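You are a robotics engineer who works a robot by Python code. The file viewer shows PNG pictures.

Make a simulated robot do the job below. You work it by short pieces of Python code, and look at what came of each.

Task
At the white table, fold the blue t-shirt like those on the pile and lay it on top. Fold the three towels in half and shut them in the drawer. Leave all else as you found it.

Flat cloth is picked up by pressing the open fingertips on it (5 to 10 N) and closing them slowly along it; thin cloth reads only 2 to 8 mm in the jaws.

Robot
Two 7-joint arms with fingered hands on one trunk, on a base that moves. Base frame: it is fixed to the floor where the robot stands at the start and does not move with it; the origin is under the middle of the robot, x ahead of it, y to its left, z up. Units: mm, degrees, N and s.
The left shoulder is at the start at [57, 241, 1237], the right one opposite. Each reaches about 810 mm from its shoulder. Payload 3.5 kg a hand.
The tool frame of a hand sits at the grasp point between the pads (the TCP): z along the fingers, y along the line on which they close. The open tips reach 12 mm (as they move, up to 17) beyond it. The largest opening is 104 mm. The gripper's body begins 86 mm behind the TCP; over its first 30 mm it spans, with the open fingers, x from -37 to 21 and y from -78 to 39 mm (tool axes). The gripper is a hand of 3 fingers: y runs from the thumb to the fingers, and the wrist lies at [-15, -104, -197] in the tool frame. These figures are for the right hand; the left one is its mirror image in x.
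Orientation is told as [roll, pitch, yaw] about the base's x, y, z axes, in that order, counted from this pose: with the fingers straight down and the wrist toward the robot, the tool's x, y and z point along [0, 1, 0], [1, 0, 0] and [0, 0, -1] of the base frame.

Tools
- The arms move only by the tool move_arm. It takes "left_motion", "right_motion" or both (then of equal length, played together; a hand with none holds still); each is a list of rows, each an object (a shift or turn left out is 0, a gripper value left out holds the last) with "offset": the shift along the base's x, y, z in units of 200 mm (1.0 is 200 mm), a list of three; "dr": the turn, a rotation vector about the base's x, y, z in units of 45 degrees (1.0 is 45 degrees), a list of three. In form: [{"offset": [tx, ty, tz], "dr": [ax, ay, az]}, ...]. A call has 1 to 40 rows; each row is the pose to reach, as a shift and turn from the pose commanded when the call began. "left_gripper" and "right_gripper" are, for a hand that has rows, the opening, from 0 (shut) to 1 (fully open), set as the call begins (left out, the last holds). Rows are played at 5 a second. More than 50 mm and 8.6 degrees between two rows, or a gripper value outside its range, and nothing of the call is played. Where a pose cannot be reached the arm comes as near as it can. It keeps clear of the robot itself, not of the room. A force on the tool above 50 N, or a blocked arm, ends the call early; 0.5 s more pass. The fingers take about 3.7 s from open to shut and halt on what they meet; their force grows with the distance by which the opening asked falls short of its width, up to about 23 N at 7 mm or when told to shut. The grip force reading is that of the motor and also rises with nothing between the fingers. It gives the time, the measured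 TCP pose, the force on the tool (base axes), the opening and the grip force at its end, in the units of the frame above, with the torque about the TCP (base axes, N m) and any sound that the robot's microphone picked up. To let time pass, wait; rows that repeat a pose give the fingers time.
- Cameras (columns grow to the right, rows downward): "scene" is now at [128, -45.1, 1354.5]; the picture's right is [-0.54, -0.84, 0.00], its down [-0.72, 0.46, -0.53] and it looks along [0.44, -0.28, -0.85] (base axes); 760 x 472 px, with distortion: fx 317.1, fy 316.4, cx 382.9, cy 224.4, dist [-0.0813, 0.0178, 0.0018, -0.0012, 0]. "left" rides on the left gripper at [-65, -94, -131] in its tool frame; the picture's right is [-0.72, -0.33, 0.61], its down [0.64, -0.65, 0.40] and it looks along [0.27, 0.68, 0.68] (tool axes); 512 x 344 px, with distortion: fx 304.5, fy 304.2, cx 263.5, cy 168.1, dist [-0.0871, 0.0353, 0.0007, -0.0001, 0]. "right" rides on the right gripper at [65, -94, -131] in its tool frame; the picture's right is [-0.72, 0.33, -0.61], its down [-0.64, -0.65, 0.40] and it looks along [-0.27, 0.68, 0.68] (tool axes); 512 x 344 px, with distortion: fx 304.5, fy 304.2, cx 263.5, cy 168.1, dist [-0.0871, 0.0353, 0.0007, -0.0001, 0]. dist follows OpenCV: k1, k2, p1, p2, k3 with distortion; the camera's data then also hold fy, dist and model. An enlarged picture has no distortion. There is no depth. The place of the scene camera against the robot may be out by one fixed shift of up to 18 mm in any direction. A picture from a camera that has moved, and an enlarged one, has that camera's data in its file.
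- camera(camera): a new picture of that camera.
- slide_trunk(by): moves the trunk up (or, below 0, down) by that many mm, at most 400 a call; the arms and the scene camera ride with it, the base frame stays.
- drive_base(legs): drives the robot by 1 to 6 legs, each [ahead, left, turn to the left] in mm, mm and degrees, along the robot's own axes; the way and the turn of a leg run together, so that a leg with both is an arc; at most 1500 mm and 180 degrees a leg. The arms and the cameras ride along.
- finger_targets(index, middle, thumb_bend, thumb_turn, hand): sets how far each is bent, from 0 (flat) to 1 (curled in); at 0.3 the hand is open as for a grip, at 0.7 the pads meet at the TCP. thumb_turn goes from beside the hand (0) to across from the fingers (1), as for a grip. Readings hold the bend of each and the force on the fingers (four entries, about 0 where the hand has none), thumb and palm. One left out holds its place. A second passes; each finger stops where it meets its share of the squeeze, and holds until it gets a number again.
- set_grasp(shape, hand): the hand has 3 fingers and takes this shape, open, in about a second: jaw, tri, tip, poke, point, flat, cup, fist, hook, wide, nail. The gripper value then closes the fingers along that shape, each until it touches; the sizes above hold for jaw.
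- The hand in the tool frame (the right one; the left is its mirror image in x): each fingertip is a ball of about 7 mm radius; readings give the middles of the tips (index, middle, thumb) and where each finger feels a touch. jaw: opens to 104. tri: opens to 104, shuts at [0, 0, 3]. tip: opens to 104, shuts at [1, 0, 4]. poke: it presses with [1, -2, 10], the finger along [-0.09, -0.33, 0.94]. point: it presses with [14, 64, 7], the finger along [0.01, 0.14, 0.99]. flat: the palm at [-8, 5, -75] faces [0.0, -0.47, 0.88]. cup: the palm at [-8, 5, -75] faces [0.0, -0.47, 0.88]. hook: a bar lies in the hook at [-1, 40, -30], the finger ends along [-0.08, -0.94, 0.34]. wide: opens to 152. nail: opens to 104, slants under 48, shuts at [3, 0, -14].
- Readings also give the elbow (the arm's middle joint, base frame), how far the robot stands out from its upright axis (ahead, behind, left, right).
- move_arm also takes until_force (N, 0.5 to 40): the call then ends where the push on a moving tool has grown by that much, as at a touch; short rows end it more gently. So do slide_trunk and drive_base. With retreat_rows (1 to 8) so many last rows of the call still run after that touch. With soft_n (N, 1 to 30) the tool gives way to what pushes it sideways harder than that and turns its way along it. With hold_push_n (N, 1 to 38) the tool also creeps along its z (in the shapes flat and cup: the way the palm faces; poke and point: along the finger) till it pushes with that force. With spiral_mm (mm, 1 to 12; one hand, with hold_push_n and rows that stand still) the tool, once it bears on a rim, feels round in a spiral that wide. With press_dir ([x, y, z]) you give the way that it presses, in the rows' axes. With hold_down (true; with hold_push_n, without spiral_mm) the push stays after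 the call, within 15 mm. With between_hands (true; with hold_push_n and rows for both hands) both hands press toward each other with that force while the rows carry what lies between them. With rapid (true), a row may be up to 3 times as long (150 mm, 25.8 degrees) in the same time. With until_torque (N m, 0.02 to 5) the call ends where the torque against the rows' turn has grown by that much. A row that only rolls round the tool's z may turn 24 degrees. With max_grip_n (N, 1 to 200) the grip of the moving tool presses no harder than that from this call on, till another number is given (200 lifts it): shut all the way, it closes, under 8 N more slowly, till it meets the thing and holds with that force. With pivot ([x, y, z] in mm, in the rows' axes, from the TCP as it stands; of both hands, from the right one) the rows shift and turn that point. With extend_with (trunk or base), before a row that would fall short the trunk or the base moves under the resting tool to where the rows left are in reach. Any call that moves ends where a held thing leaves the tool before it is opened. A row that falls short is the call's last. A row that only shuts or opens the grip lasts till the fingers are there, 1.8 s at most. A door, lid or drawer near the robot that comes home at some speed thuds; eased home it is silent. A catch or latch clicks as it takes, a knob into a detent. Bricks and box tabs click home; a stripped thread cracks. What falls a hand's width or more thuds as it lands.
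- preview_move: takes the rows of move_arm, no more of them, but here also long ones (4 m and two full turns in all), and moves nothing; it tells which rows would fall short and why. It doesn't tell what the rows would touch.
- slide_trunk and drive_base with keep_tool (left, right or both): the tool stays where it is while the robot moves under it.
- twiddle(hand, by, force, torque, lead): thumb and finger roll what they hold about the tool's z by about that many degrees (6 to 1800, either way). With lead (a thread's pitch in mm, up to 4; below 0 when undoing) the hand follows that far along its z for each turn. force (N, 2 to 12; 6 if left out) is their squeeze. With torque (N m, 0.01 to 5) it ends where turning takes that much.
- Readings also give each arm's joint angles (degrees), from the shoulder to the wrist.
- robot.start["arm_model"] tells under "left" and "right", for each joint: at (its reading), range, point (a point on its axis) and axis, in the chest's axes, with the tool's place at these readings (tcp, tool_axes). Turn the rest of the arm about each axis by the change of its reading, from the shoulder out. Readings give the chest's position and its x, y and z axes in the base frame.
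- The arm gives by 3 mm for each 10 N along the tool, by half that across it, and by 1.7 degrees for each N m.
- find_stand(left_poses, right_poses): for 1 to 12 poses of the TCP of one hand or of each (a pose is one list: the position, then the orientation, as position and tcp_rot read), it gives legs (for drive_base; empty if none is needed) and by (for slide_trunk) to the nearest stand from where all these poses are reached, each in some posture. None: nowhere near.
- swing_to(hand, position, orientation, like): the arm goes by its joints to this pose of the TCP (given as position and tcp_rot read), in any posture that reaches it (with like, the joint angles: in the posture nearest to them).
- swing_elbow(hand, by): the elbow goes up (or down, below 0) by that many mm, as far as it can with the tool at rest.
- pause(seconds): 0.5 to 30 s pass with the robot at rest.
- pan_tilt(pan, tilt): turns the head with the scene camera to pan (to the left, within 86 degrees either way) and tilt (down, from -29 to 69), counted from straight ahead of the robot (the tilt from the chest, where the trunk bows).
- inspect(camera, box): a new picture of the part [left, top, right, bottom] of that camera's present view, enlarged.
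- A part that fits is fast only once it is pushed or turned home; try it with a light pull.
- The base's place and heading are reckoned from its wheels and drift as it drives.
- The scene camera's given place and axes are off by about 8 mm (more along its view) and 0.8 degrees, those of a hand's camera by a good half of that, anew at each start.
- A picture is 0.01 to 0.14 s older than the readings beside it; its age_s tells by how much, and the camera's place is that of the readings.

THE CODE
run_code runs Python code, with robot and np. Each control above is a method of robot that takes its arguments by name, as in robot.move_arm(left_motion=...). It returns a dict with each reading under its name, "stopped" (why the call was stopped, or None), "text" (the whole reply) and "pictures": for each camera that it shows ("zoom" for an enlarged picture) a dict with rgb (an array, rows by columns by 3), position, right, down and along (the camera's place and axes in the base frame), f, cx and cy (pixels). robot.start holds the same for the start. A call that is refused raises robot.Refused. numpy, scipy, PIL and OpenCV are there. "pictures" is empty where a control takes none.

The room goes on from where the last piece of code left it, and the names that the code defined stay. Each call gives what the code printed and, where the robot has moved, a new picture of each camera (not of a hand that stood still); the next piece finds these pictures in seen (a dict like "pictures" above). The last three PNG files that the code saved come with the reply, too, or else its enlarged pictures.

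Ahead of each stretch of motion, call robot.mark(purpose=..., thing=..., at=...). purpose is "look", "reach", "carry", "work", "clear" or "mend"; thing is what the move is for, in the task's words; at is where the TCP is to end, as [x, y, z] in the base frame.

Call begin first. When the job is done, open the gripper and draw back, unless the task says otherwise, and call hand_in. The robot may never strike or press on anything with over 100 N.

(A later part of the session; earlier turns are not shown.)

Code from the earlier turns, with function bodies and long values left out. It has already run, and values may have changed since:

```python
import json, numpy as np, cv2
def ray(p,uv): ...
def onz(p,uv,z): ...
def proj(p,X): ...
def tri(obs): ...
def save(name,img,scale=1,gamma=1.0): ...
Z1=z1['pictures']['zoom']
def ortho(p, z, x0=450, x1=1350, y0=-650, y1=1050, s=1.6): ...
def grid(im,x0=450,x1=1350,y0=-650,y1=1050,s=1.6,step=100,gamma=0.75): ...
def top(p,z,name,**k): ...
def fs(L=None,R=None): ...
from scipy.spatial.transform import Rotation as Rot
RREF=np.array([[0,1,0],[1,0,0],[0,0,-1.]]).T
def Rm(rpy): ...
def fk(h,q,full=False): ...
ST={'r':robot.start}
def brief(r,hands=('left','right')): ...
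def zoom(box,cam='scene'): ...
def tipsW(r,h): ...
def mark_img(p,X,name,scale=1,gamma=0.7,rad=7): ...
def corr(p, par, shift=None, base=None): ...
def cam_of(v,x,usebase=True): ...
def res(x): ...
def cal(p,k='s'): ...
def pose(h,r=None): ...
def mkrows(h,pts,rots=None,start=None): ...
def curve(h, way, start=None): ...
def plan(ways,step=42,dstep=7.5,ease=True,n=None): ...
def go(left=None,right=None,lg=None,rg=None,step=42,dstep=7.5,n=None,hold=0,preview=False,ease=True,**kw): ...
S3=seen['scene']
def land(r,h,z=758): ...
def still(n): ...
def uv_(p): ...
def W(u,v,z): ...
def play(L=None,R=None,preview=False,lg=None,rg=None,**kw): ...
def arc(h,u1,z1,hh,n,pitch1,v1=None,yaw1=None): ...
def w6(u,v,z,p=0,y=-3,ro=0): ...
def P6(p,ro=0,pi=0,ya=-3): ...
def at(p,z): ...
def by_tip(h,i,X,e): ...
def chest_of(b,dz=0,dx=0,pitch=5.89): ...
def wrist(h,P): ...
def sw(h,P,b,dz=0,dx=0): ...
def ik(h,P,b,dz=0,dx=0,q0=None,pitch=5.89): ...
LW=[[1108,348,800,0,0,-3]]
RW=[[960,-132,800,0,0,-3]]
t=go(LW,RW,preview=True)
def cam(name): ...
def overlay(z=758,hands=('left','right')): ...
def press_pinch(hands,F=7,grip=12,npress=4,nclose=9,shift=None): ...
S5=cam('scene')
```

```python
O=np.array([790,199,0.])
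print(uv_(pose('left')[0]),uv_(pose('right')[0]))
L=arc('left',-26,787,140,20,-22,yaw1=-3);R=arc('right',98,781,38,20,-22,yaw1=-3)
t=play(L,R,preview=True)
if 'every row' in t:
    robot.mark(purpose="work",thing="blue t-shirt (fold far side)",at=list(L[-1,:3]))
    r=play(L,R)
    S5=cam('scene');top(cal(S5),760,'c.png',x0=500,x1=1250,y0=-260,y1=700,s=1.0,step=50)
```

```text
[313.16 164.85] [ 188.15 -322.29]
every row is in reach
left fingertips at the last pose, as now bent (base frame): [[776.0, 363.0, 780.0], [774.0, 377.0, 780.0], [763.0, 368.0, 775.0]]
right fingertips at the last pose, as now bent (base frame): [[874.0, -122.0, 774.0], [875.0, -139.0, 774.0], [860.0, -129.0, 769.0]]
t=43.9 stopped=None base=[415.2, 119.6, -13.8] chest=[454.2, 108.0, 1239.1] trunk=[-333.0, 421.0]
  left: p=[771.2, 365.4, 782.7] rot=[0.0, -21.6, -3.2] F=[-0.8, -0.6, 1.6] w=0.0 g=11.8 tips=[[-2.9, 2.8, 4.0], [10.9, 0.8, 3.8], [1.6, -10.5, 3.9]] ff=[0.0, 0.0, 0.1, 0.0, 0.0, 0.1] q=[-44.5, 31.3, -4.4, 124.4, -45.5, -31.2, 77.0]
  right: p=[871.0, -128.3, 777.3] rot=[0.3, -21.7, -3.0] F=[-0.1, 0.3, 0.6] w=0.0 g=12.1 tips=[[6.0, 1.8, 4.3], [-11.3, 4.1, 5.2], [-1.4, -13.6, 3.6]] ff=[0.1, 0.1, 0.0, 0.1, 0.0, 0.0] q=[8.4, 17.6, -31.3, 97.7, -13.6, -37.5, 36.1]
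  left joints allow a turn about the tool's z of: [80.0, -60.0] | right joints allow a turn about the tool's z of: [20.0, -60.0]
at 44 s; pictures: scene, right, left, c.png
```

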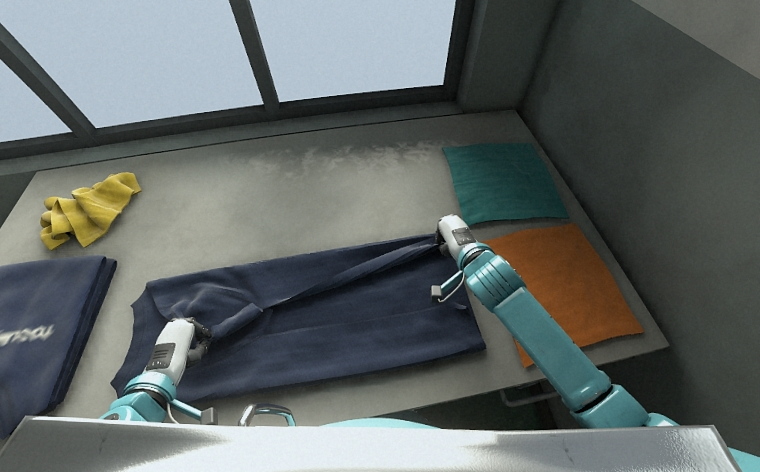

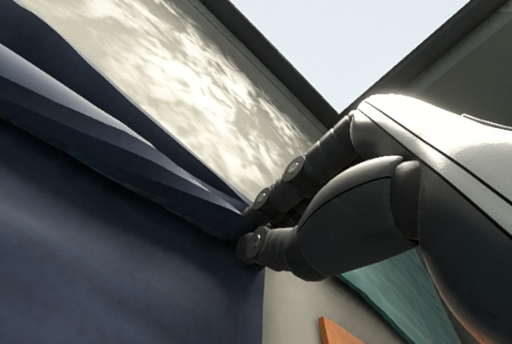

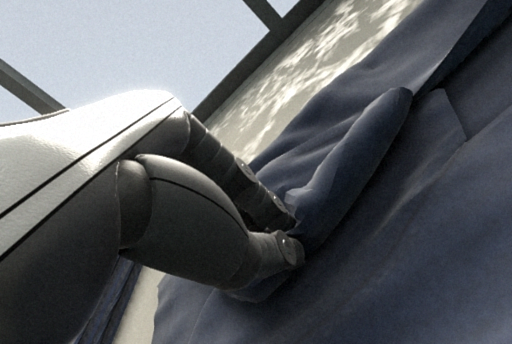

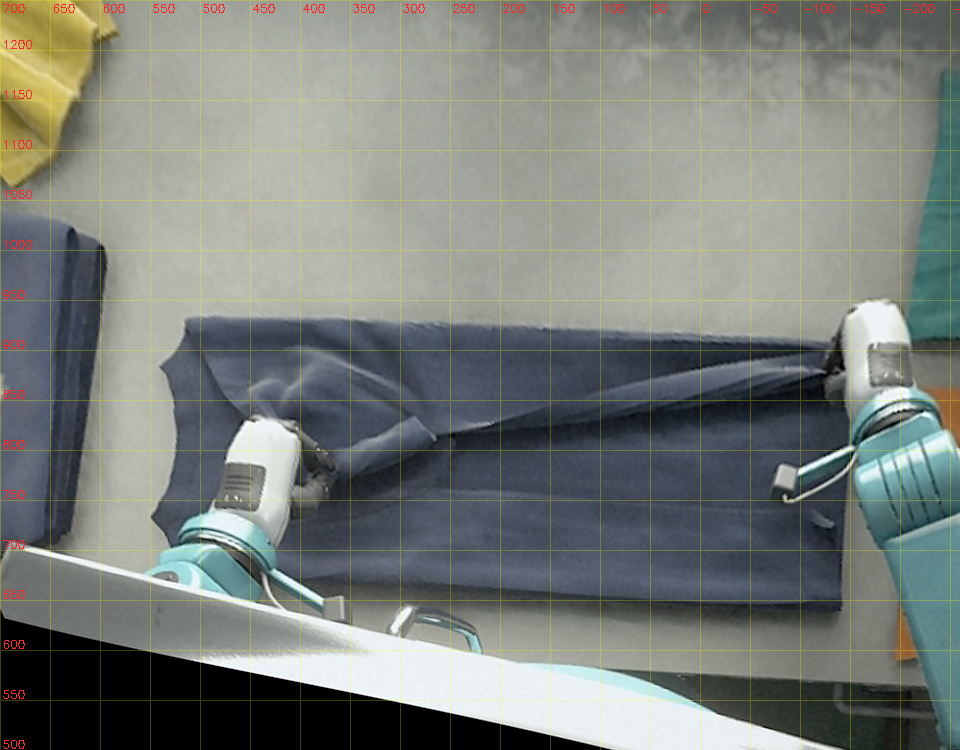

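```python
pl,el=pose('left');pr,er=pose('right')
robot.mark(purpose="clear",thing="blue t-shirt (far side)",at=[785,352,808])
LW=[P6(pl+[0,0,1],pi=-21),P6(pl+[2,-1,8],pi=-12),P6([790,345,812],pi=10,ya=15)]
RW=[P6(pr+[0,0,1],pi=-21),P6(pr+[0,0,8],pi=-12),P6([872,-122,806],pi=10,ya=0)]
def seq(h,ways,counts):
    Wp=curve(h,ways);out=[]
    for i,n in enumerate(counts):
        for k in range(1,n+1): out.append(Wp[i]+(Wp[i+1]-Wp[i])*k/n)
    return np.array(out)
L=seq('left',LW,[2,2,4]);R=seq('right',RW,[2,2,4])
t=play(L,R,preview=True)
if 'every row' in t:
    r=play(L,R,lg=0.5,rg=0.5)
    S5=cam('scene');top(cal(S5),765,'c.png',x0=500,x1=1250,y0=-260,y1=700,s=1.0,step=50)
    Za=zoom([130,255,300,375]);save('a.png',Za['rgb'],1,0.6)
```

```text
every row is in reach
left fingertips at the last pose, as now bent (base frame): [[793.0, 344.0, 808.0], [788.0, 357.0, 808.0], [779.0, 344.0, 810.0]]
right fingertips at the last pose, as now bent (base frame): [[873.0, -116.0, 802.0], [874.0, -133.0, 801.0], [858.0, -123.0, 804.0]]
t=46.1 stopped=None base=[415.2, 119.6, -13.8] chest=[454.2, 108.1, 1239.2] trunk=[-333.0, 421.0]
  left: p=[791.0, 345.3, 812.5] rot=[0.0, 9.9, 15.1] F=[0.2, 0.7, -0.3] w=51.0 g=0.1 tips=[[-6.0, 32.8, 4.4], [11.4, 32.8, 4.1], [0.1, -33.9, 3.2]] ff=[0.0, 0.1, 0.0, 0.0, 0.0, 0.0] q=[-15.5, 41.7, -11.3, 133.1, 8.5, -85.0, 63.2]
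  right: p=[871.6, -122.0, 806.6] rot=[-0.3, 10.3, 0.2] F=[0.0, 0.2, -0.1] w=51.0 g=0.0 tips=[[6.4, 32.8, 2.8], [-10.6, 32.8, 4.3], [0.0, -34.3, 3.4]] ff=[0.0, 0.1, 0.0, 0.0, 0.0, 0.0] q=[31.0, 15.3, -35.7, 91.7, 17.0, -78.6, 21.3]
  left joints allow a turn about the tool's z of: [60.0, -40.0] | right joints allow a turn about the tool's z of: [110.0, -100.0]
at 46 s; pictures: scene, right, left, c.png, a.png
```

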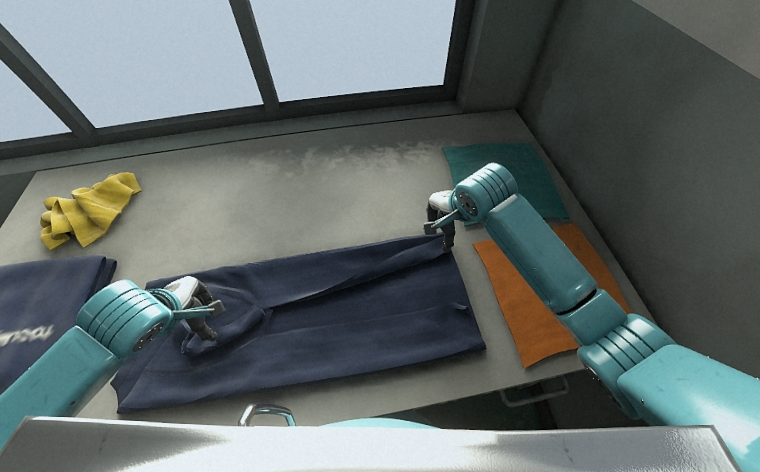

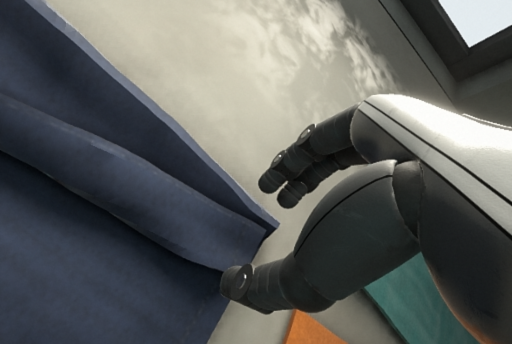

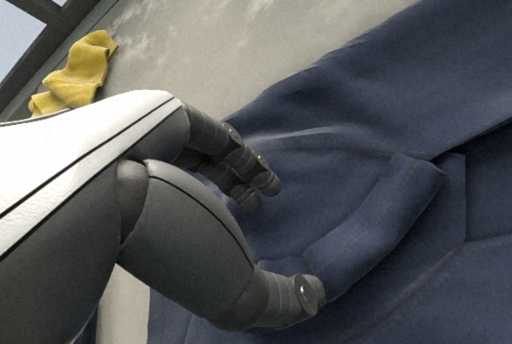

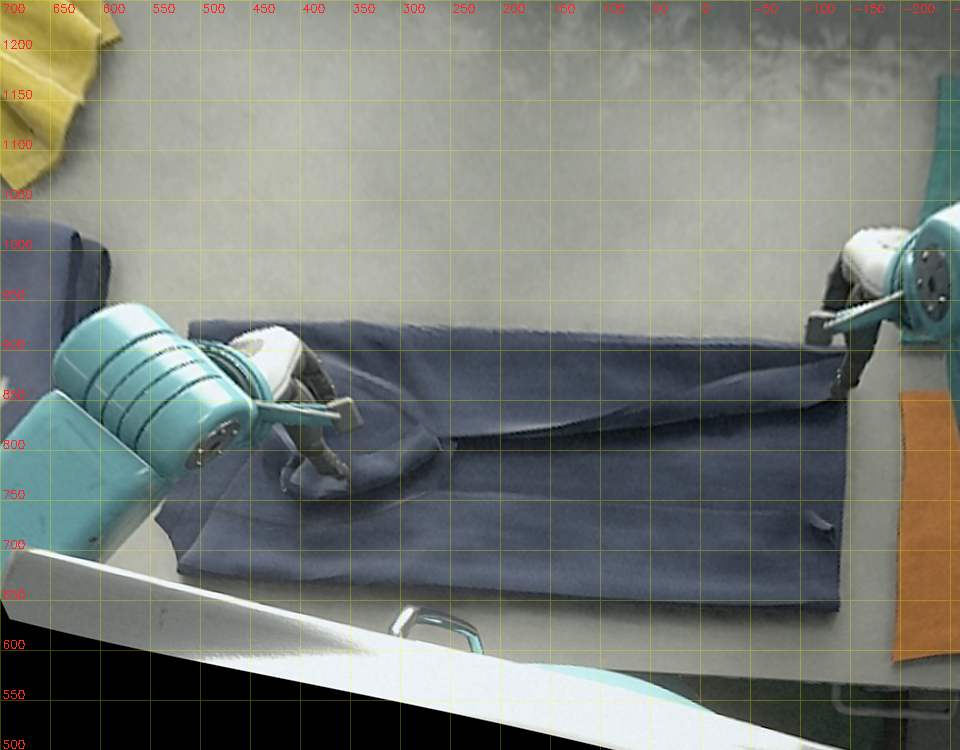

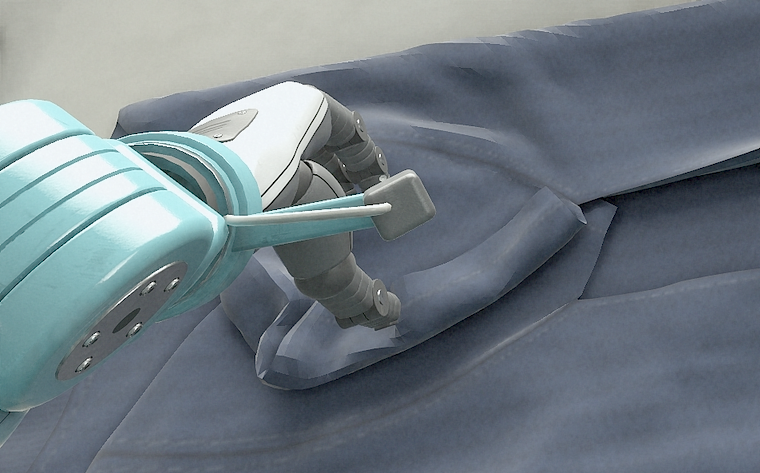

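```python
Lc=cal(cam('left'),'l');Rc=cal(cam('right'),'r')
for a,b in(((583,215),(444,174)),((545,187),(393,153)),((616,205),(464,155)),((582,298),(466,241))): print(tri([(cal(Za),a),(Lc,b)]))
print('hem curl corner',onz(Rc,[(269,231),(279,226),(180,185),(100,150)],775).tolist())
def by_f(h,X,e):
    t=np.mean(ST['r'][h+'_fingertips'][:2],0);return np.r_[np.array(X,float)-Rm(e)@RREF@t,e]
eL=[0,18,12];eR=[0,18,0]
LW=[by_f('left',(818,372,792),eL),by_f('left',(812,371,774),eL),by_f('left',(770,361,773),eL),by_f('left',(712,348,774),eL),by_f('left',(695,340,830),[0,15,12])]
RW=[by_f('right',(908,-113,790),eR),by_f('right',(905,-113,772),eR),by_f('right',(862,-115,768),eR),by_f('right',(800,-118,769),eR),by_f('right',(785,-115,830),[0,15,0])]
t=go(LW,RW,step=22,dstep=6,preview=True)
```

```text
(array([797.2, 256.6, 776.5]), [2.4, 2.4])
(array([820.8, 276.4, 772.8]), [0.5, 0.5])
(array([804.7, 242.3, 765.3]), [1.1, 1.1])
(array([761. , 262.4, 761.6]), [1.1, 1.1])
hem curl corner [[886.9, -142.7, 775.0], [894.9, -148.0, 775.0], [872.7, -74.6, 775.0], [859.2, -27.6, 775.0]]
11 rows: left hand would fall short: row 10, 11 (row 10: joint 4 at its end (1 is at the shoulder); short by 28.0 mm and 1.0 degrees; the last pose is in reach with the trunk moved by 50.0 mm; with extend_with the robot looks for a place from which the rows are in reach)
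left fingertips at the last pose, as now bent (base frame): [[696.0, 332.0, 830.0], [693.0, 349.0, 830.0], [632.0, 325.0, 848.0]]
right fingertips at the last pose, as now bent (base frame): [[785.0, -107.0, 829.0], [785.0, -124.0, 829.0], [720.0, -113.0, 847.0]]
at 46 s; pictures: scene
```

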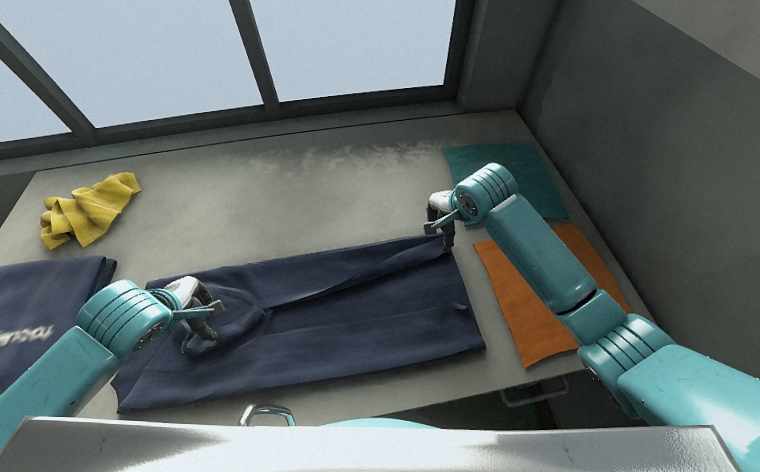

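```python
LW[-1]=by_f('left',(700,305,800),[0,18,14]);LW.append(by_f('left',(715,220,830),[0,15,20]))
RW[-1]=by_f('right',(790,-118,800),[0,16,0]);RW.append(by_f('right',(830,-150,835),[0,12,8]))
t=go(LW,RW,step=22,dstep=6,preview=True)
if 'every row' in t:
    robot.mark(purpose="work",thing="blue t-shirt (smooth out the curled cuff and hem edge)",at=list(LW[-1][:3]))
    r=go(LW,RW,step=22,dstep=6)
    S5=cam('scene');top(cal(S5),765,'c.png',x0=500,x1=1250,y0=-260,y1=700,s=1.0,step=50)
    Za=zoom([110,255,300,415]);save('a.png',Za['rgb'],1,0.6)
```

```text
15 rows: left hand would fall short: row 10, 11, 12, 13, 14 (row 10: joint 4 at its end (1 is at the shoulder); short by 13.0 mm and 1.0 degrees; another posture of the arm reaches the last pose; with extend_with the robot looks for a place from which the rows are in reach)
left fingertips at the last pose, as now bent (base frame): [[718.0, 212.0, 830.0], [712.0, 228.0, 830.0], [655.0, 196.0, 848.0]]
right fingertips at the last pose, as now bent (base frame): [[829.0, -142.0, 834.0], [831.0, -159.0, 834.0], [765.0, -157.0, 849.0]]
at 46 s; pictures: scene
```

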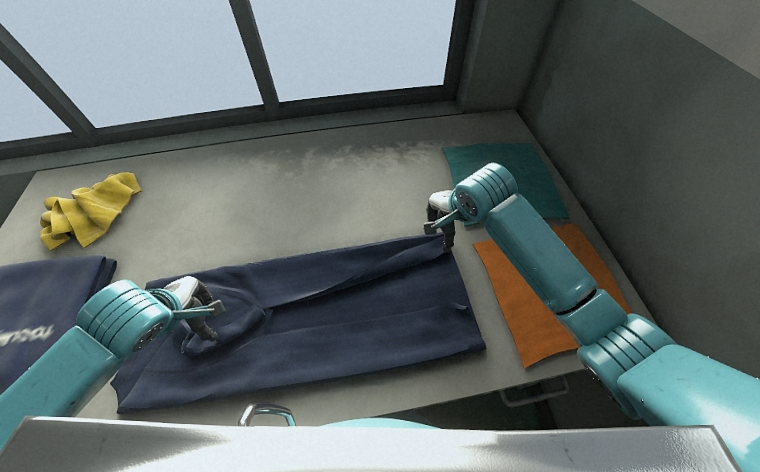

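```python
LW=LW[:4]+[by_f('left',(716,325,792),[0,8,12]),by_f('left',(760,200,825),[0,0,18])]
t=go(LW,RW,step=22,dstep=6,preview=True)
if 'every row' in t:
    robot.mark(purpose="work",thing="blue t-shirt (smooth out the curled cuff and hem edge)",at=list(LW[-1][:3]))
    r=go(LW,RW,step=22,dstep=6)
    S5=cam('scene');top(cal(S5),765,'c.png',x0=500,x1=1250,y0=-260,y1=700,s=1.0,step=50)
    Za=zoom([110,255,300,415]);save('a.png',Za['rgb'],1,0.6)
```

```text
17 rows: left hand would fall short: row 15, 16, 17 (row 15: the arm would meet the robot's body; short by 6.0 mm and 0.0 degrees; the last pose is in reach with the trunk moved by 50.0 mm; with extend_with the robot looks for a place from which the rows are in reach)
left fingertips at the last pose, as now bent (base frame): [[762.0, 192.0, 825.0], [757.0, 208.0, 825.0], [697.0, 177.0, 826.0]]
right fingertips at the last pose, as now bent (base frame): [[829.0, -142.0, 834.0], [831.0, -159.0, 834.0], [765.0, -157.0, 849.0]]
at 46 s; pictures: scene
```

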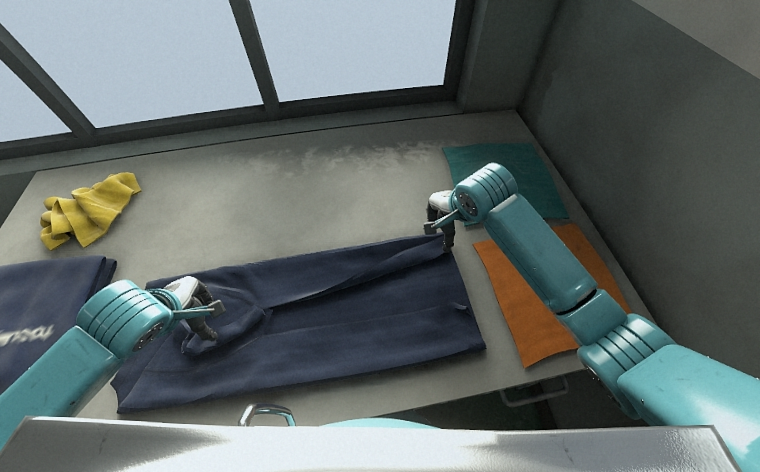

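```python
LW=LW[:4]+[by_f('left',(718,335,792),[0,8,6]),np.array([790,250,830,0,0,-25.])]
RW=RW[:4]+[by_f('right',(785,-125,798),[0,14,4]),np.array([730,-170,830,0,5,25.])]
t=go(LW,RW,step=22,dstep=7,preview=True)
if 'every row' in t:
    robot.mark(purpose="work",thing="blue t-shirt (smooth out the curled cuff and hem edge)",at=list(LW[-1][:3]))
    r=go(LW,RW,step=22,dstep=7)
    S5=cam('scene');top(cal(S5),765,'c.png',x0=500,x1=1250,y0=-260,y1=700,s=1.0,step=50)
    Za=zoom([110,255,300,415]);save('a.png',Za['rgb'],1,0.6)
```

```text
17 rows: every row is in reach
left fingertips at the last pose, as now bent (base frame): [[817.0, 231.0, 826.0], [824.0, 246.0, 826.0], [758.0, 265.0, 827.0]]
right fingertips at the last pose, as now bent (base frame): [[757.0, -151.0, 823.0], [764.0, -166.0, 823.0], [699.0, -184.0, 829.0]]
t=50.0 stopped=None base=[415.2, 119.6, -13.8] chest=[454.3, 108.0, 1238.3] trunk=[-333.0, 421.0]
  left: p=[790.0, 250.4, 830.1] rot=[0.2, 0.0, -25.1] F=[-0.6, 1.4, 0.6] w=51.2 g=0.1 tips=[[-6.0, 32.8, 4.4], [11.4, 32.8, 4.1], [0.1, -33.9, 3.2]] ff=[0.0, 0.0, 0.0, 0.0, 0.1, 0.1] q=[-8.0, 46.6, -26.6, 136.2, 8.6, -67.4, 40.2]
  right: p=[730.3, -169.8, 830.2] rot=[0.0, 4.6, 24.9] F=[-0.2, -0.2, 0.0] w=51.0 g=0.0 tips=[[6.4, 32.8, 2.8], [-10.6, 32.8, 4.3], [0.0, -34.3, 3.4]] ff=[0.1, 0.0, 0.0, 0.1, 0.0, 0.1] q=[9.5, 45.5, -28.8, 123.2, 39.0, -65.8, 4.3]
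  left joints allow a turn about the tool's z of: [280.0, -90.0] | right joints allow a turn about the tool's z of: [110.0, -210.0]
at 50 s; pictures: scene, right, left, c.png, a.png
```

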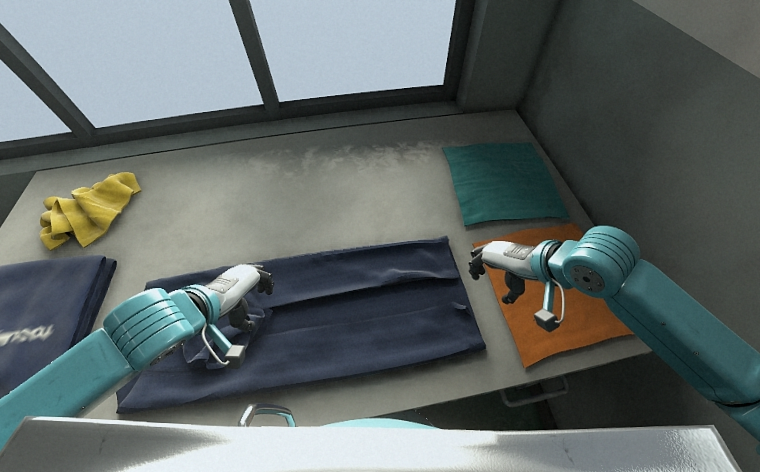

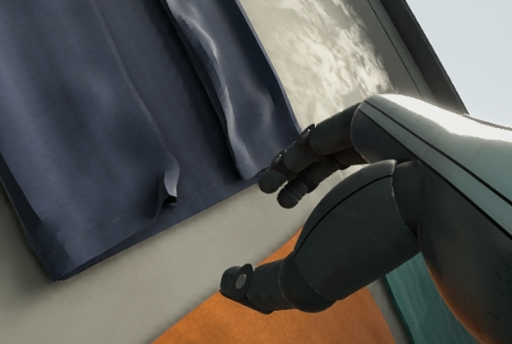

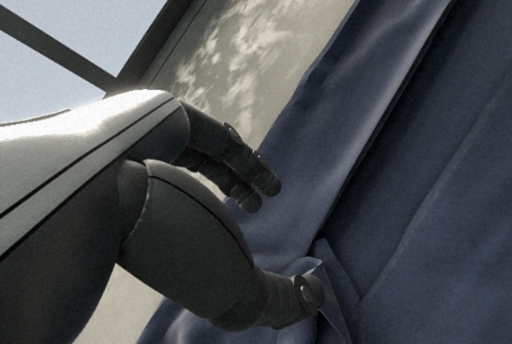

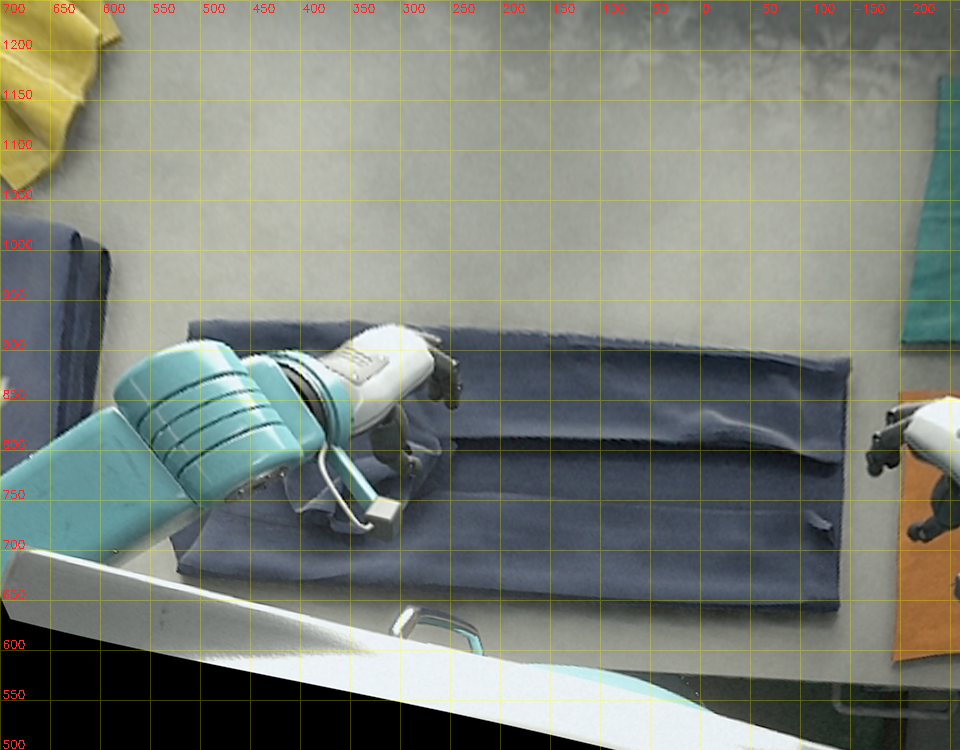

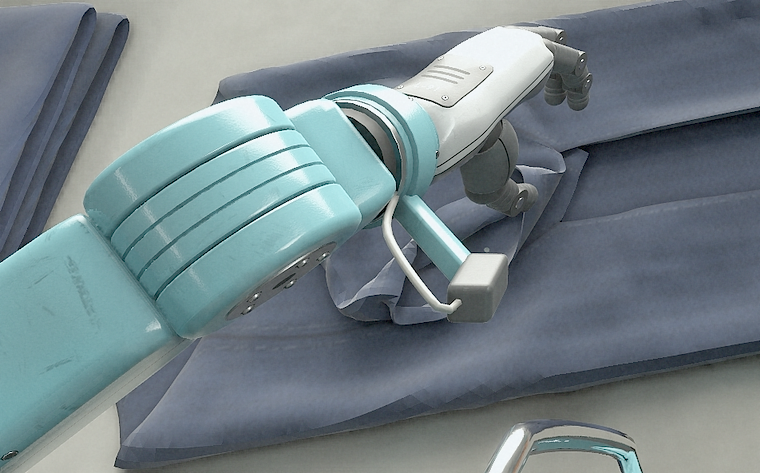

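```python
LW=[[850,110,835,0,0,-55]];RW=[[690,-130,825,0,0,58]]
t=go(LW,RW,preview=True)
if 'every row' in t:
    robot.mark(purpose="reach",thing="blue t-shirt (hem corners)",at=[850,110,835])
    r=go(LW,RW)
    S5=cam('scene');top(cal(S5),765,'c.png',x0=500,x1=1250,y0=-260,y1=700,s=1.0,step=50)
    Za=zoom([130,265,290,395]);save('a.png',Za['rgb'],1,0.6)
```

```text
6 rows: every row is in reach
left fingertips at the last pose, as now bent (base frame): [[863.0, 80.0, 831.0], [877.0, 89.0, 831.0], [830.0, 138.0, 831.0]]
right fingertips at the last pose, as now bent (base frame): [[702.0, -99.0, 820.0], [716.0, -108.0, 820.0], [671.0, -159.0, 821.0]]
t=51.7 stopped=None base=[415.2, 119.6, -13.8] chest=[454.4, 107.9, 1238.3] trunk=[-333.0, 421.0]
  left: p=[849.9, 109.8, 834.7] rot=[-0.2, -0.4, -55.0] F=[0.3, 0.6, 0.0] w=51.2 g=0.1 tips=[[-6.0, 32.8, 4.4], [11.4, 32.8, 4.1], [0.1, -33.9, 3.2]] ff=[0.0, 0.0, 0.1, 0.0, 0.1, 0.1] q=[24.6, 31.6, -43.8, 114.3, 30.4, -66.3, 10.3]
  right: p=[690.3, -130.1, 824.7] rot=[0.2, 0.0, 58.1] F=[-0.1, -0.3, 0.0] w=51.0 g=0.0 tips=[[6.4, 32.8, 2.8], [-10.6, 32.8, 4.3], [0.0, -34.3, 3.4]] ff=[0.0, 0.0, 0.0, 0.1, 0.1, 0.0] q=[12.6, 52.4, -37.1, 122.2, 62.0, -57.0, -30.2]
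  left joints allow a turn about the tool's z of: [200.0, -90.0] | right joints allow a turn about the tool's z of: [110.0, -230.0]
at 52 s; pictures: scene, right, left, c.png, a.png
```

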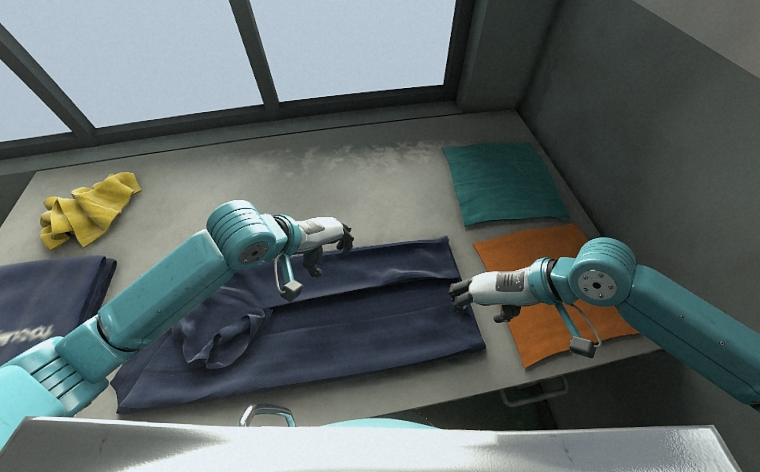

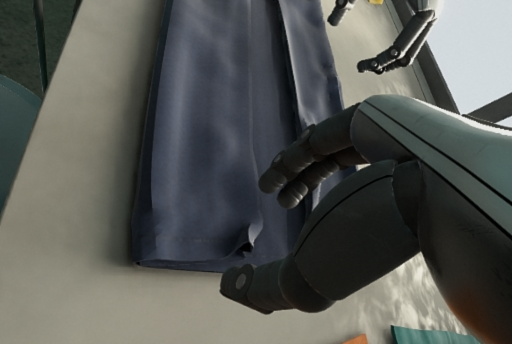

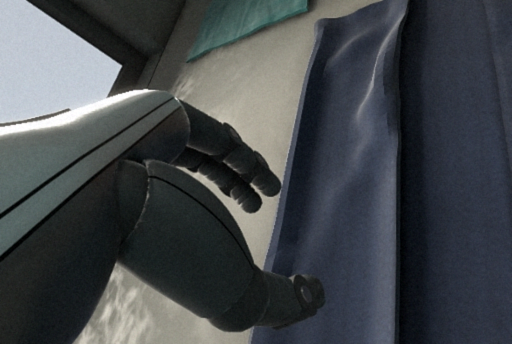

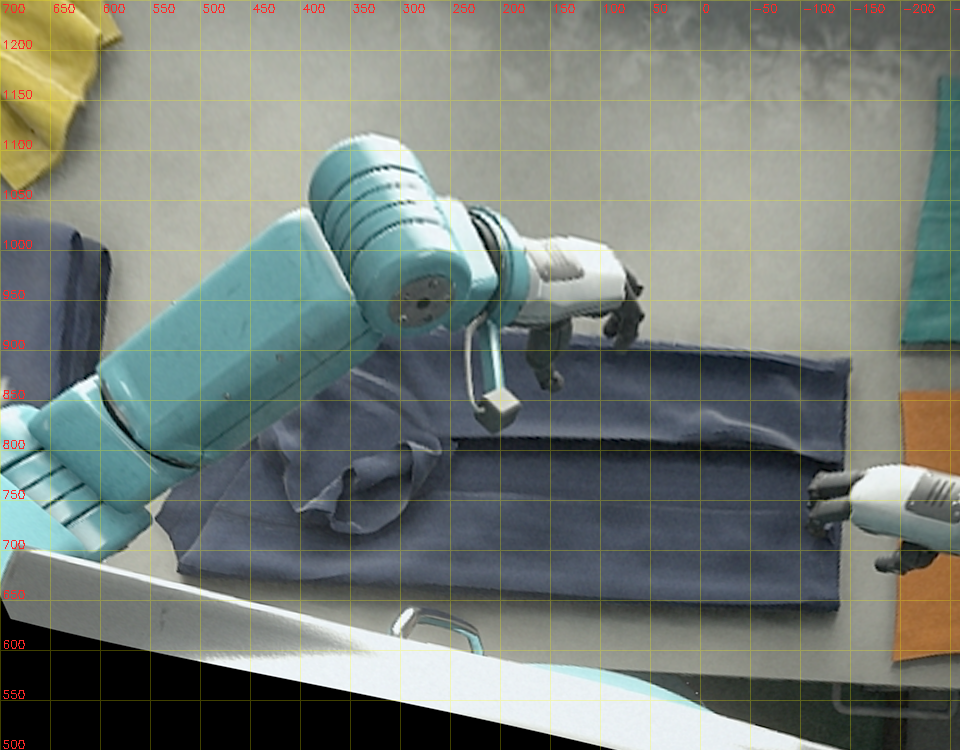

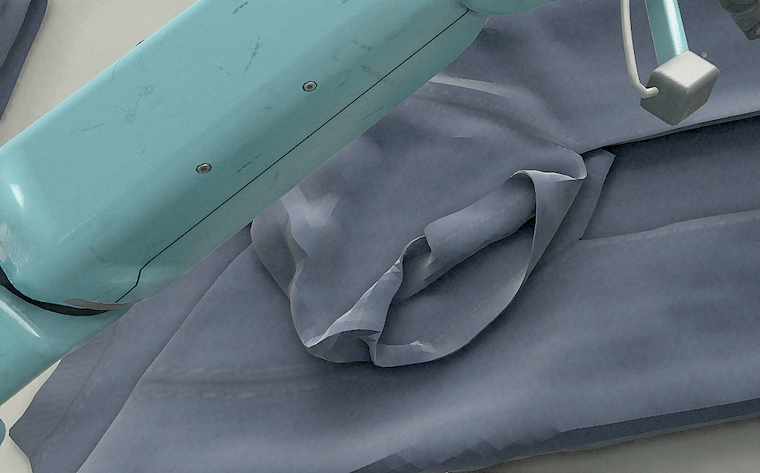

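```python
eL=[0,18,8]
LW=[by_f('left',(835,300,825),[0,12,-8]),by_f('left',(822,340,795),eL),by_f('left',(818,338,772),eL),by_f('left',(770,316,771),eL),by_f('left',(712,292,771),[0,16,2]),by_f('left',(712,275,790),[0,8,-8]),np.array([790,170,830,0,0,-45.])]
t=go(LW,step=26,dstep=8,preview=True)
if 'every row' in t:
    robot.mark(purpose="mend",thing="blue t-shirt (smooth the gaping sleeve end)",at=list(LW[4][:3]))
    r=go(LW+[np.array([850,70,830,0,0,-65.])],step=26,dstep=8)
    S5=cam('scene');top(cal(S5),765,'c.png',x0=500,x1=1250,y0=-260,y1=700,s=1.0,step=50)
    Za=zoom([130,265,290,395]);save('a.png',Za['rgb'],1,0.6)
```

```text
27 rows: every row is in reach
left fingertips at the last pose, as now bent (base frame): [[808.0, 143.0, 826.0], [820.0, 155.0, 826.0], [765.0, 194.0, 827.0]]
t=58.5 stopped=None base=[415.2, 119.6, -13.8] chest=[454.3, 108.1, 1239.1] trunk=[-333.0, 421.0]
  left: p=[850.0, 69.9, 829.8] rot=[-0.1, 0.2, -65.1] F=[-0.1, 1.1, 0.2] w=51.2 g=0.0 tips=[[-6.0, 32.8, 4.4], [11.4, 32.8, 4.1], [0.1, -33.9, 3.2]] ff=[0.0, 0.0, 0.0, 0.0, 0.1, 0.0] q=[33.6, 28.7, -52.4, 106.6, 37.3, -63.1, 3.9]
  left joints allow a turn about the tool's z of: [180.0, -100.0]
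at 59 s; pictures: scene, left, c.png, a.png
```

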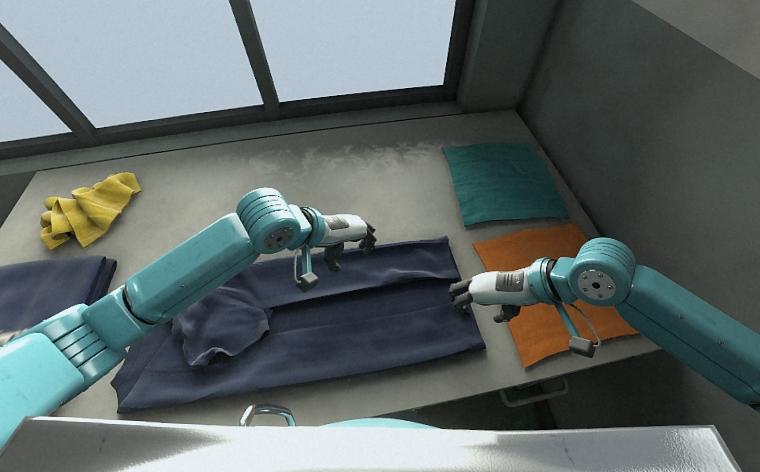

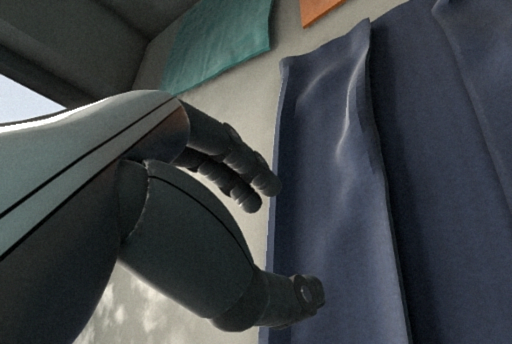

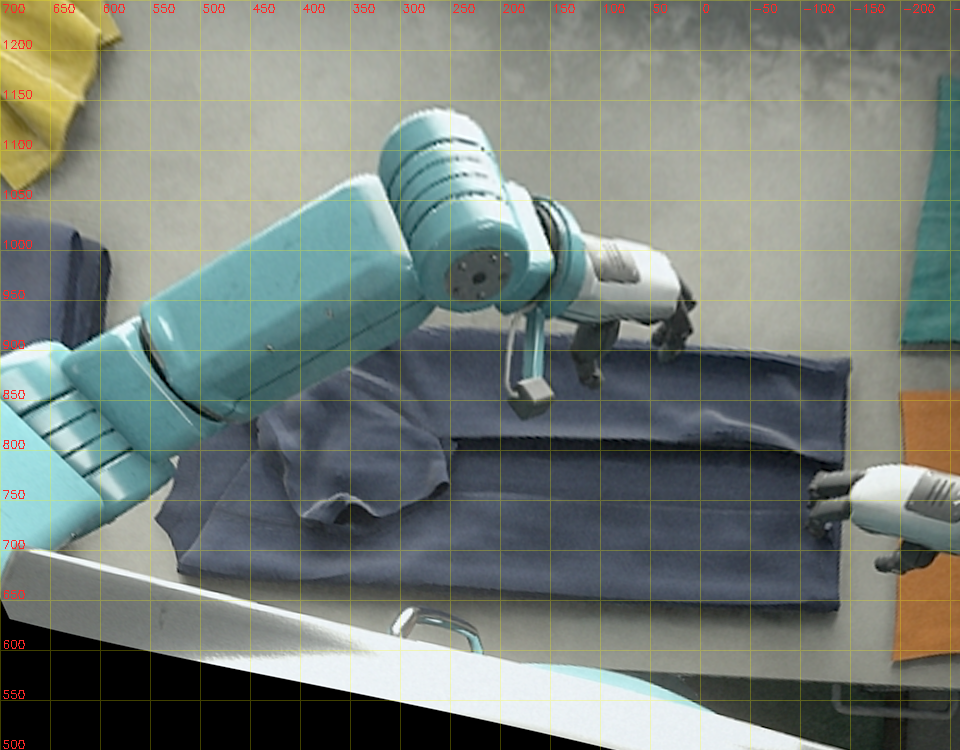

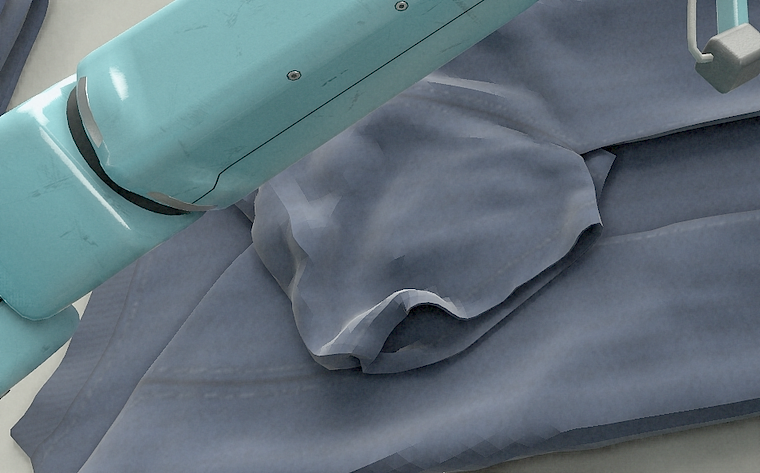

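```python
Zp=zoom([0,235,127,314]);save('a.png',Zp['rgb'],1,0.6)
save('b.png',Z1['rgb'][140:440,100:600],2,0.6)
save('c.png',S3['rgb'][150:300,20:230],4,0.6)
```

```text
at 59 s; pictures: a.png, b.png, c.png
```

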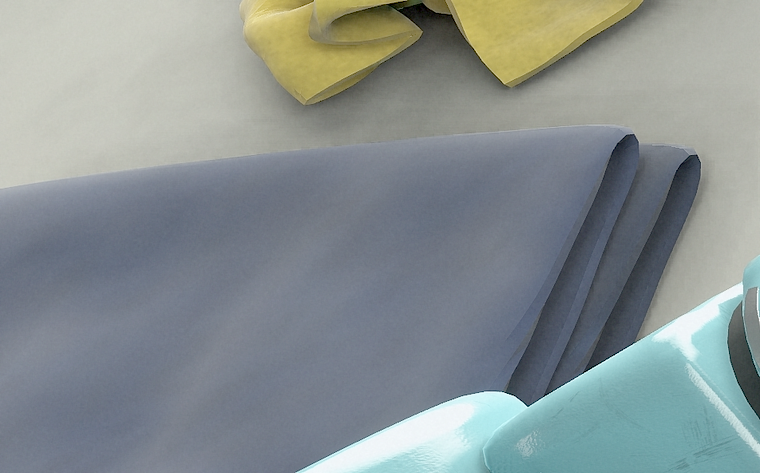

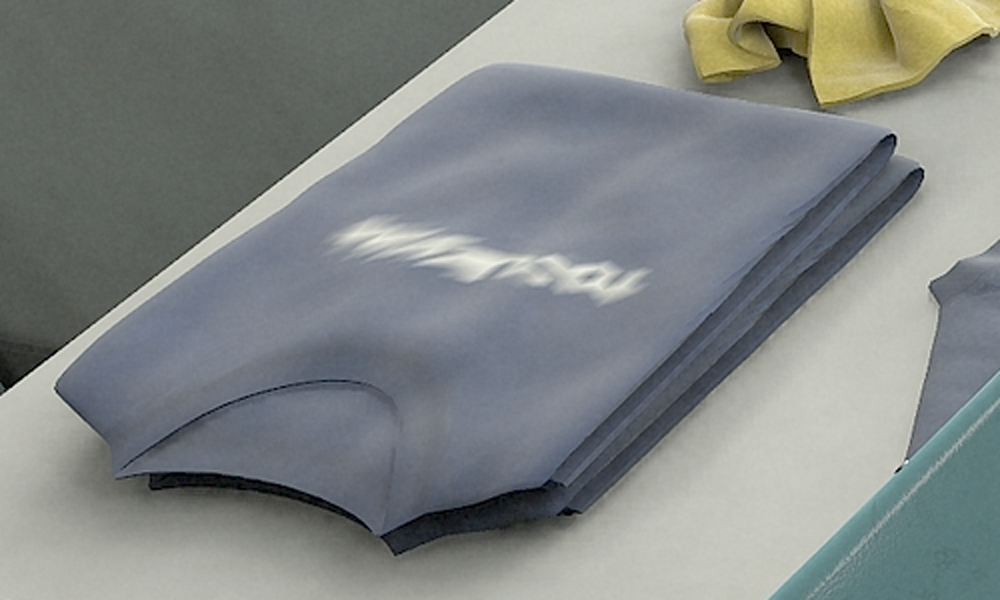

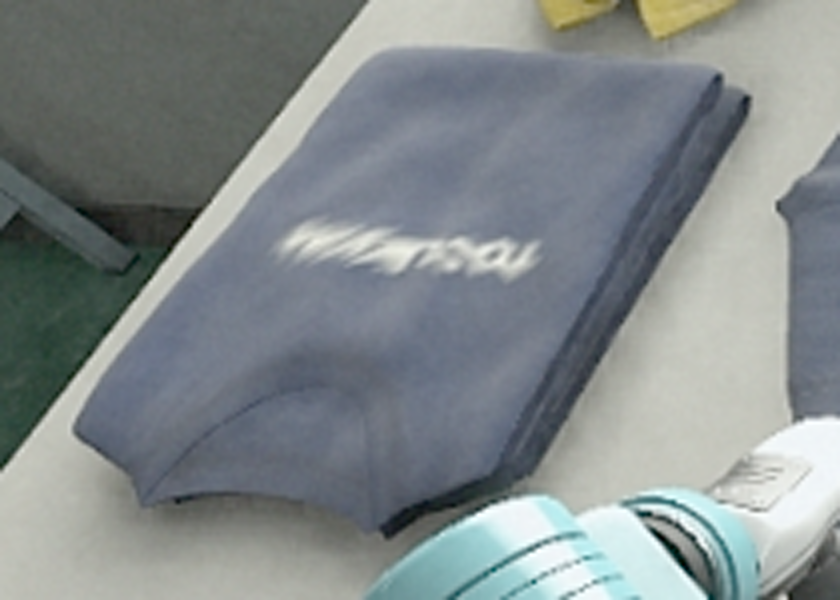

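```python
b2=lambda u,v:(100+(u+.5)/2-.5,140+(v+.5)/2-.5); c4=lambda u,v:(20+(u+.5)/4-.5,150+(v+.5)/4-.5)
z1=cal(Z1);s3=cal(S3);zp=cal(Zp)
print('top fold R',tri([(z1,b2(893,133)),(s3,c4(721,73)),(zp,(633,133))]))
print('low fold R',tri([(z1,b2(921,167)),(s3,c4(749,96)),(zp,(696,153))]))
print('yellow c1',tri([(z1,b2(823,108)),(s3,c4(657,41)),(zp,(510,87))]))
print('yellow c2',tri([(z1,b2(702,83)),(s3,c4(555,31)),(zp,(305,104))]))
for n,a,b in(('shoulder L',(55,388),(75,430)),('collar L',(113,477),(142,506)),('collar R',(382,537),(377,529)),('shoulder R',(553,483),(495,476)),('low collar R',(395,556),(386,538))):
    print(n,tri([(z1,b2(*a)),(s3,c4(*b))]),onz(z1,b2(*a),775))
```

```text
top fold R (array([1009.2,  612.4,  778.2]), [2.0, 1.0, 1.7])
low fold R (array([1006.7,  600.3,  759.1]), [1.9, 0.5, 1.6])
yellow c1 (array([1070.7,  697.3,  748.8]), [0.9, 1.8, 1.0])
yellow c2 (array([1080.1,  779.6,  751.4]), [1.1, 2.3, 1.2])
shoulder L (array([738.8, 919.9, 769.2]), [0.3, 0.3]) [[733.3 911.9 775. ]]
collar L (array([696.3, 859.6, 758.8]), [0.4, 0.4]) [[682.2 838.2 775. ]]
collar R (array([688.3, 716. , 752.2]), [1.1, 1.1]) [[669.  692.1 775. ]]
shoulder R (array([705.7, 628.4, 785.4]), [0.8, 0.8]) [[715.2 638.  775. ]]
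low collar R (array([687.8, 716.5, 741.2]), [0.4, 0.4]) [[659.1 678.9 775. ]]
at 59 s; pictures: none, as the robot has not moved
```

```python
def half(h,u,yaw,th0,th1,n,dy=0,R=285,H=235,vc=-8,tilt=lambda th:0):
    out=[]
    for th in np.linspace(th0,th1,n):
        a=np.radians(th);p=W(u,vc-R*np.cos(a),764+22*th/180+H*np.sin(a))-[0,18+dy,0]
        e=Rot.from_matrix(Rm([tilt(th),0,0])@Rm([0,0,yaw])).as_euler('xyz',degrees=True)
        out.append(np.r_[p,e])
    return np.array(out)
for H in (235,190):
    L=np.vstack([half('left',84,-93,0,70,8,H=H),half('left',84,-93,110,180,8,dy=195,H=H)])
    R=np.vstack([half('right',-97,87,0,70,8,H=H),half('right',-97,87,110,180,8,dy=195,H=H)])
    print(H);play(L,R,preview=True)
```

```text
235
every row is in reach
left fingertips at the last pose, as now bent (base frame): [[880.0, 226.0, 782.0], [897.0, 225.0, 782.0], [889.0, 293.0, 783.0]]
right fingertips at the last pose, as now bent (base frame): [[702.0, 301.0, 782.0], [719.0, 300.0, 782.0], [704.0, 234.0, 783.0]]
190
every row is in reach
left fingertips at the last pose, as now bent (base frame): [[880.0, 226.0, 782.0], [897.0, 225.0, 782.0], [889.0, 293.0, 783.0]]
right fingertips at the last pose, as now bent (base frame): [[702.0, 301.0, 782.0], [719.0, 300.0, 782.0], [704.0, 234.0, 783.0]]
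at 59 s; pictures: scene
```

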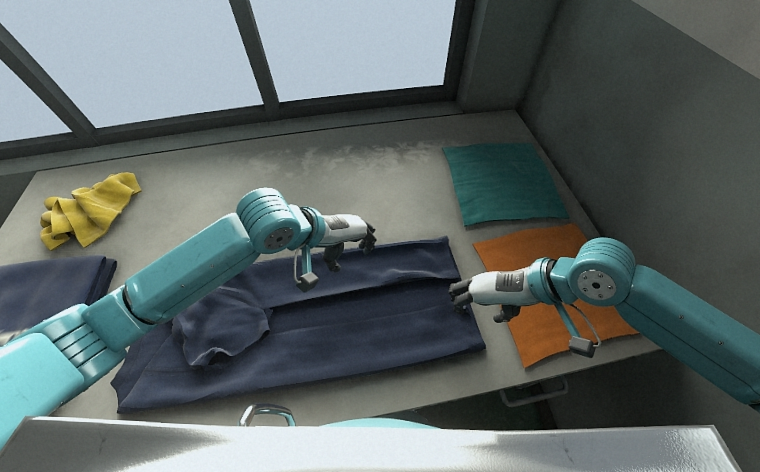

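```python
LW=[[858,-104,800,0,0,-93]];RW=[[678,-94,800,0,0,87]]
t=go(LW,RW,preview=True)
if 'every row' in t:
    robot.mark(purpose="reach",thing="blue t-shirt (hem corners)",at=[858,-104,800])
    r=go(LW,RW,lg=0.4,rg=0.4)
    overlay(760)
```

```text
6 rows: every row is in reach
left fingertips at the last pose, as now bent (base frame): [[850.0, -136.0, 796.0], [867.0, -137.0, 796.0], [859.0, -70.0, 797.0]]
right fingertips at the last pose, as now bent (base frame): [[673.0, -61.0, 796.0], [690.0, -62.0, 796.0], [675.0, -128.0, 797.0]]
t=60.2 stopped=None base=[415.2, 119.6, -13.8] chest=[454.1, 108.1, 1239.1] trunk=[-333.0, 421.0]
  left: p=[857.5, -104.2, 800.6] rot=[0.4, 0.1, -92.8] F=[-0.3, 0.5, 0.5] w=40.8 g=0.1 tips=[[-5.9, 28.7, 3.9], [10.8, 28.3, 3.9], [0.2, -28.9, 2.1]] ff=[0.1, 0.0, 0.0, 0.0, 0.0, 0.0] q=[52.9, -3.0, -63.6, 56.5, 59.9, -53.5, -35.3]
  right: p=[677.4, -94.1, 799.7] rot=[-0.1, 0.1, 87.0] F=[-0.2, 0.1, 0.3] w=41.9 g=0.1 tips=[[6.4, 28.5, 4.6], [-10.6, 27.7, 3.8], [0.0, -28.9, 3.3]] ff=[0.1, 0.1, 0.0, 0.0, 0.1, 0.0] q=[22.6, 45.2, -47.8, 113.0, 72.8, -67.0, -58.5]
  left joints allow a turn about the tool's z of: [20.0, -70.0] | right joints allow a turn about the tool's z of: [120.0, -210.0]
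at 60 s; pictures: scene, right, left, left.png, right.png
```

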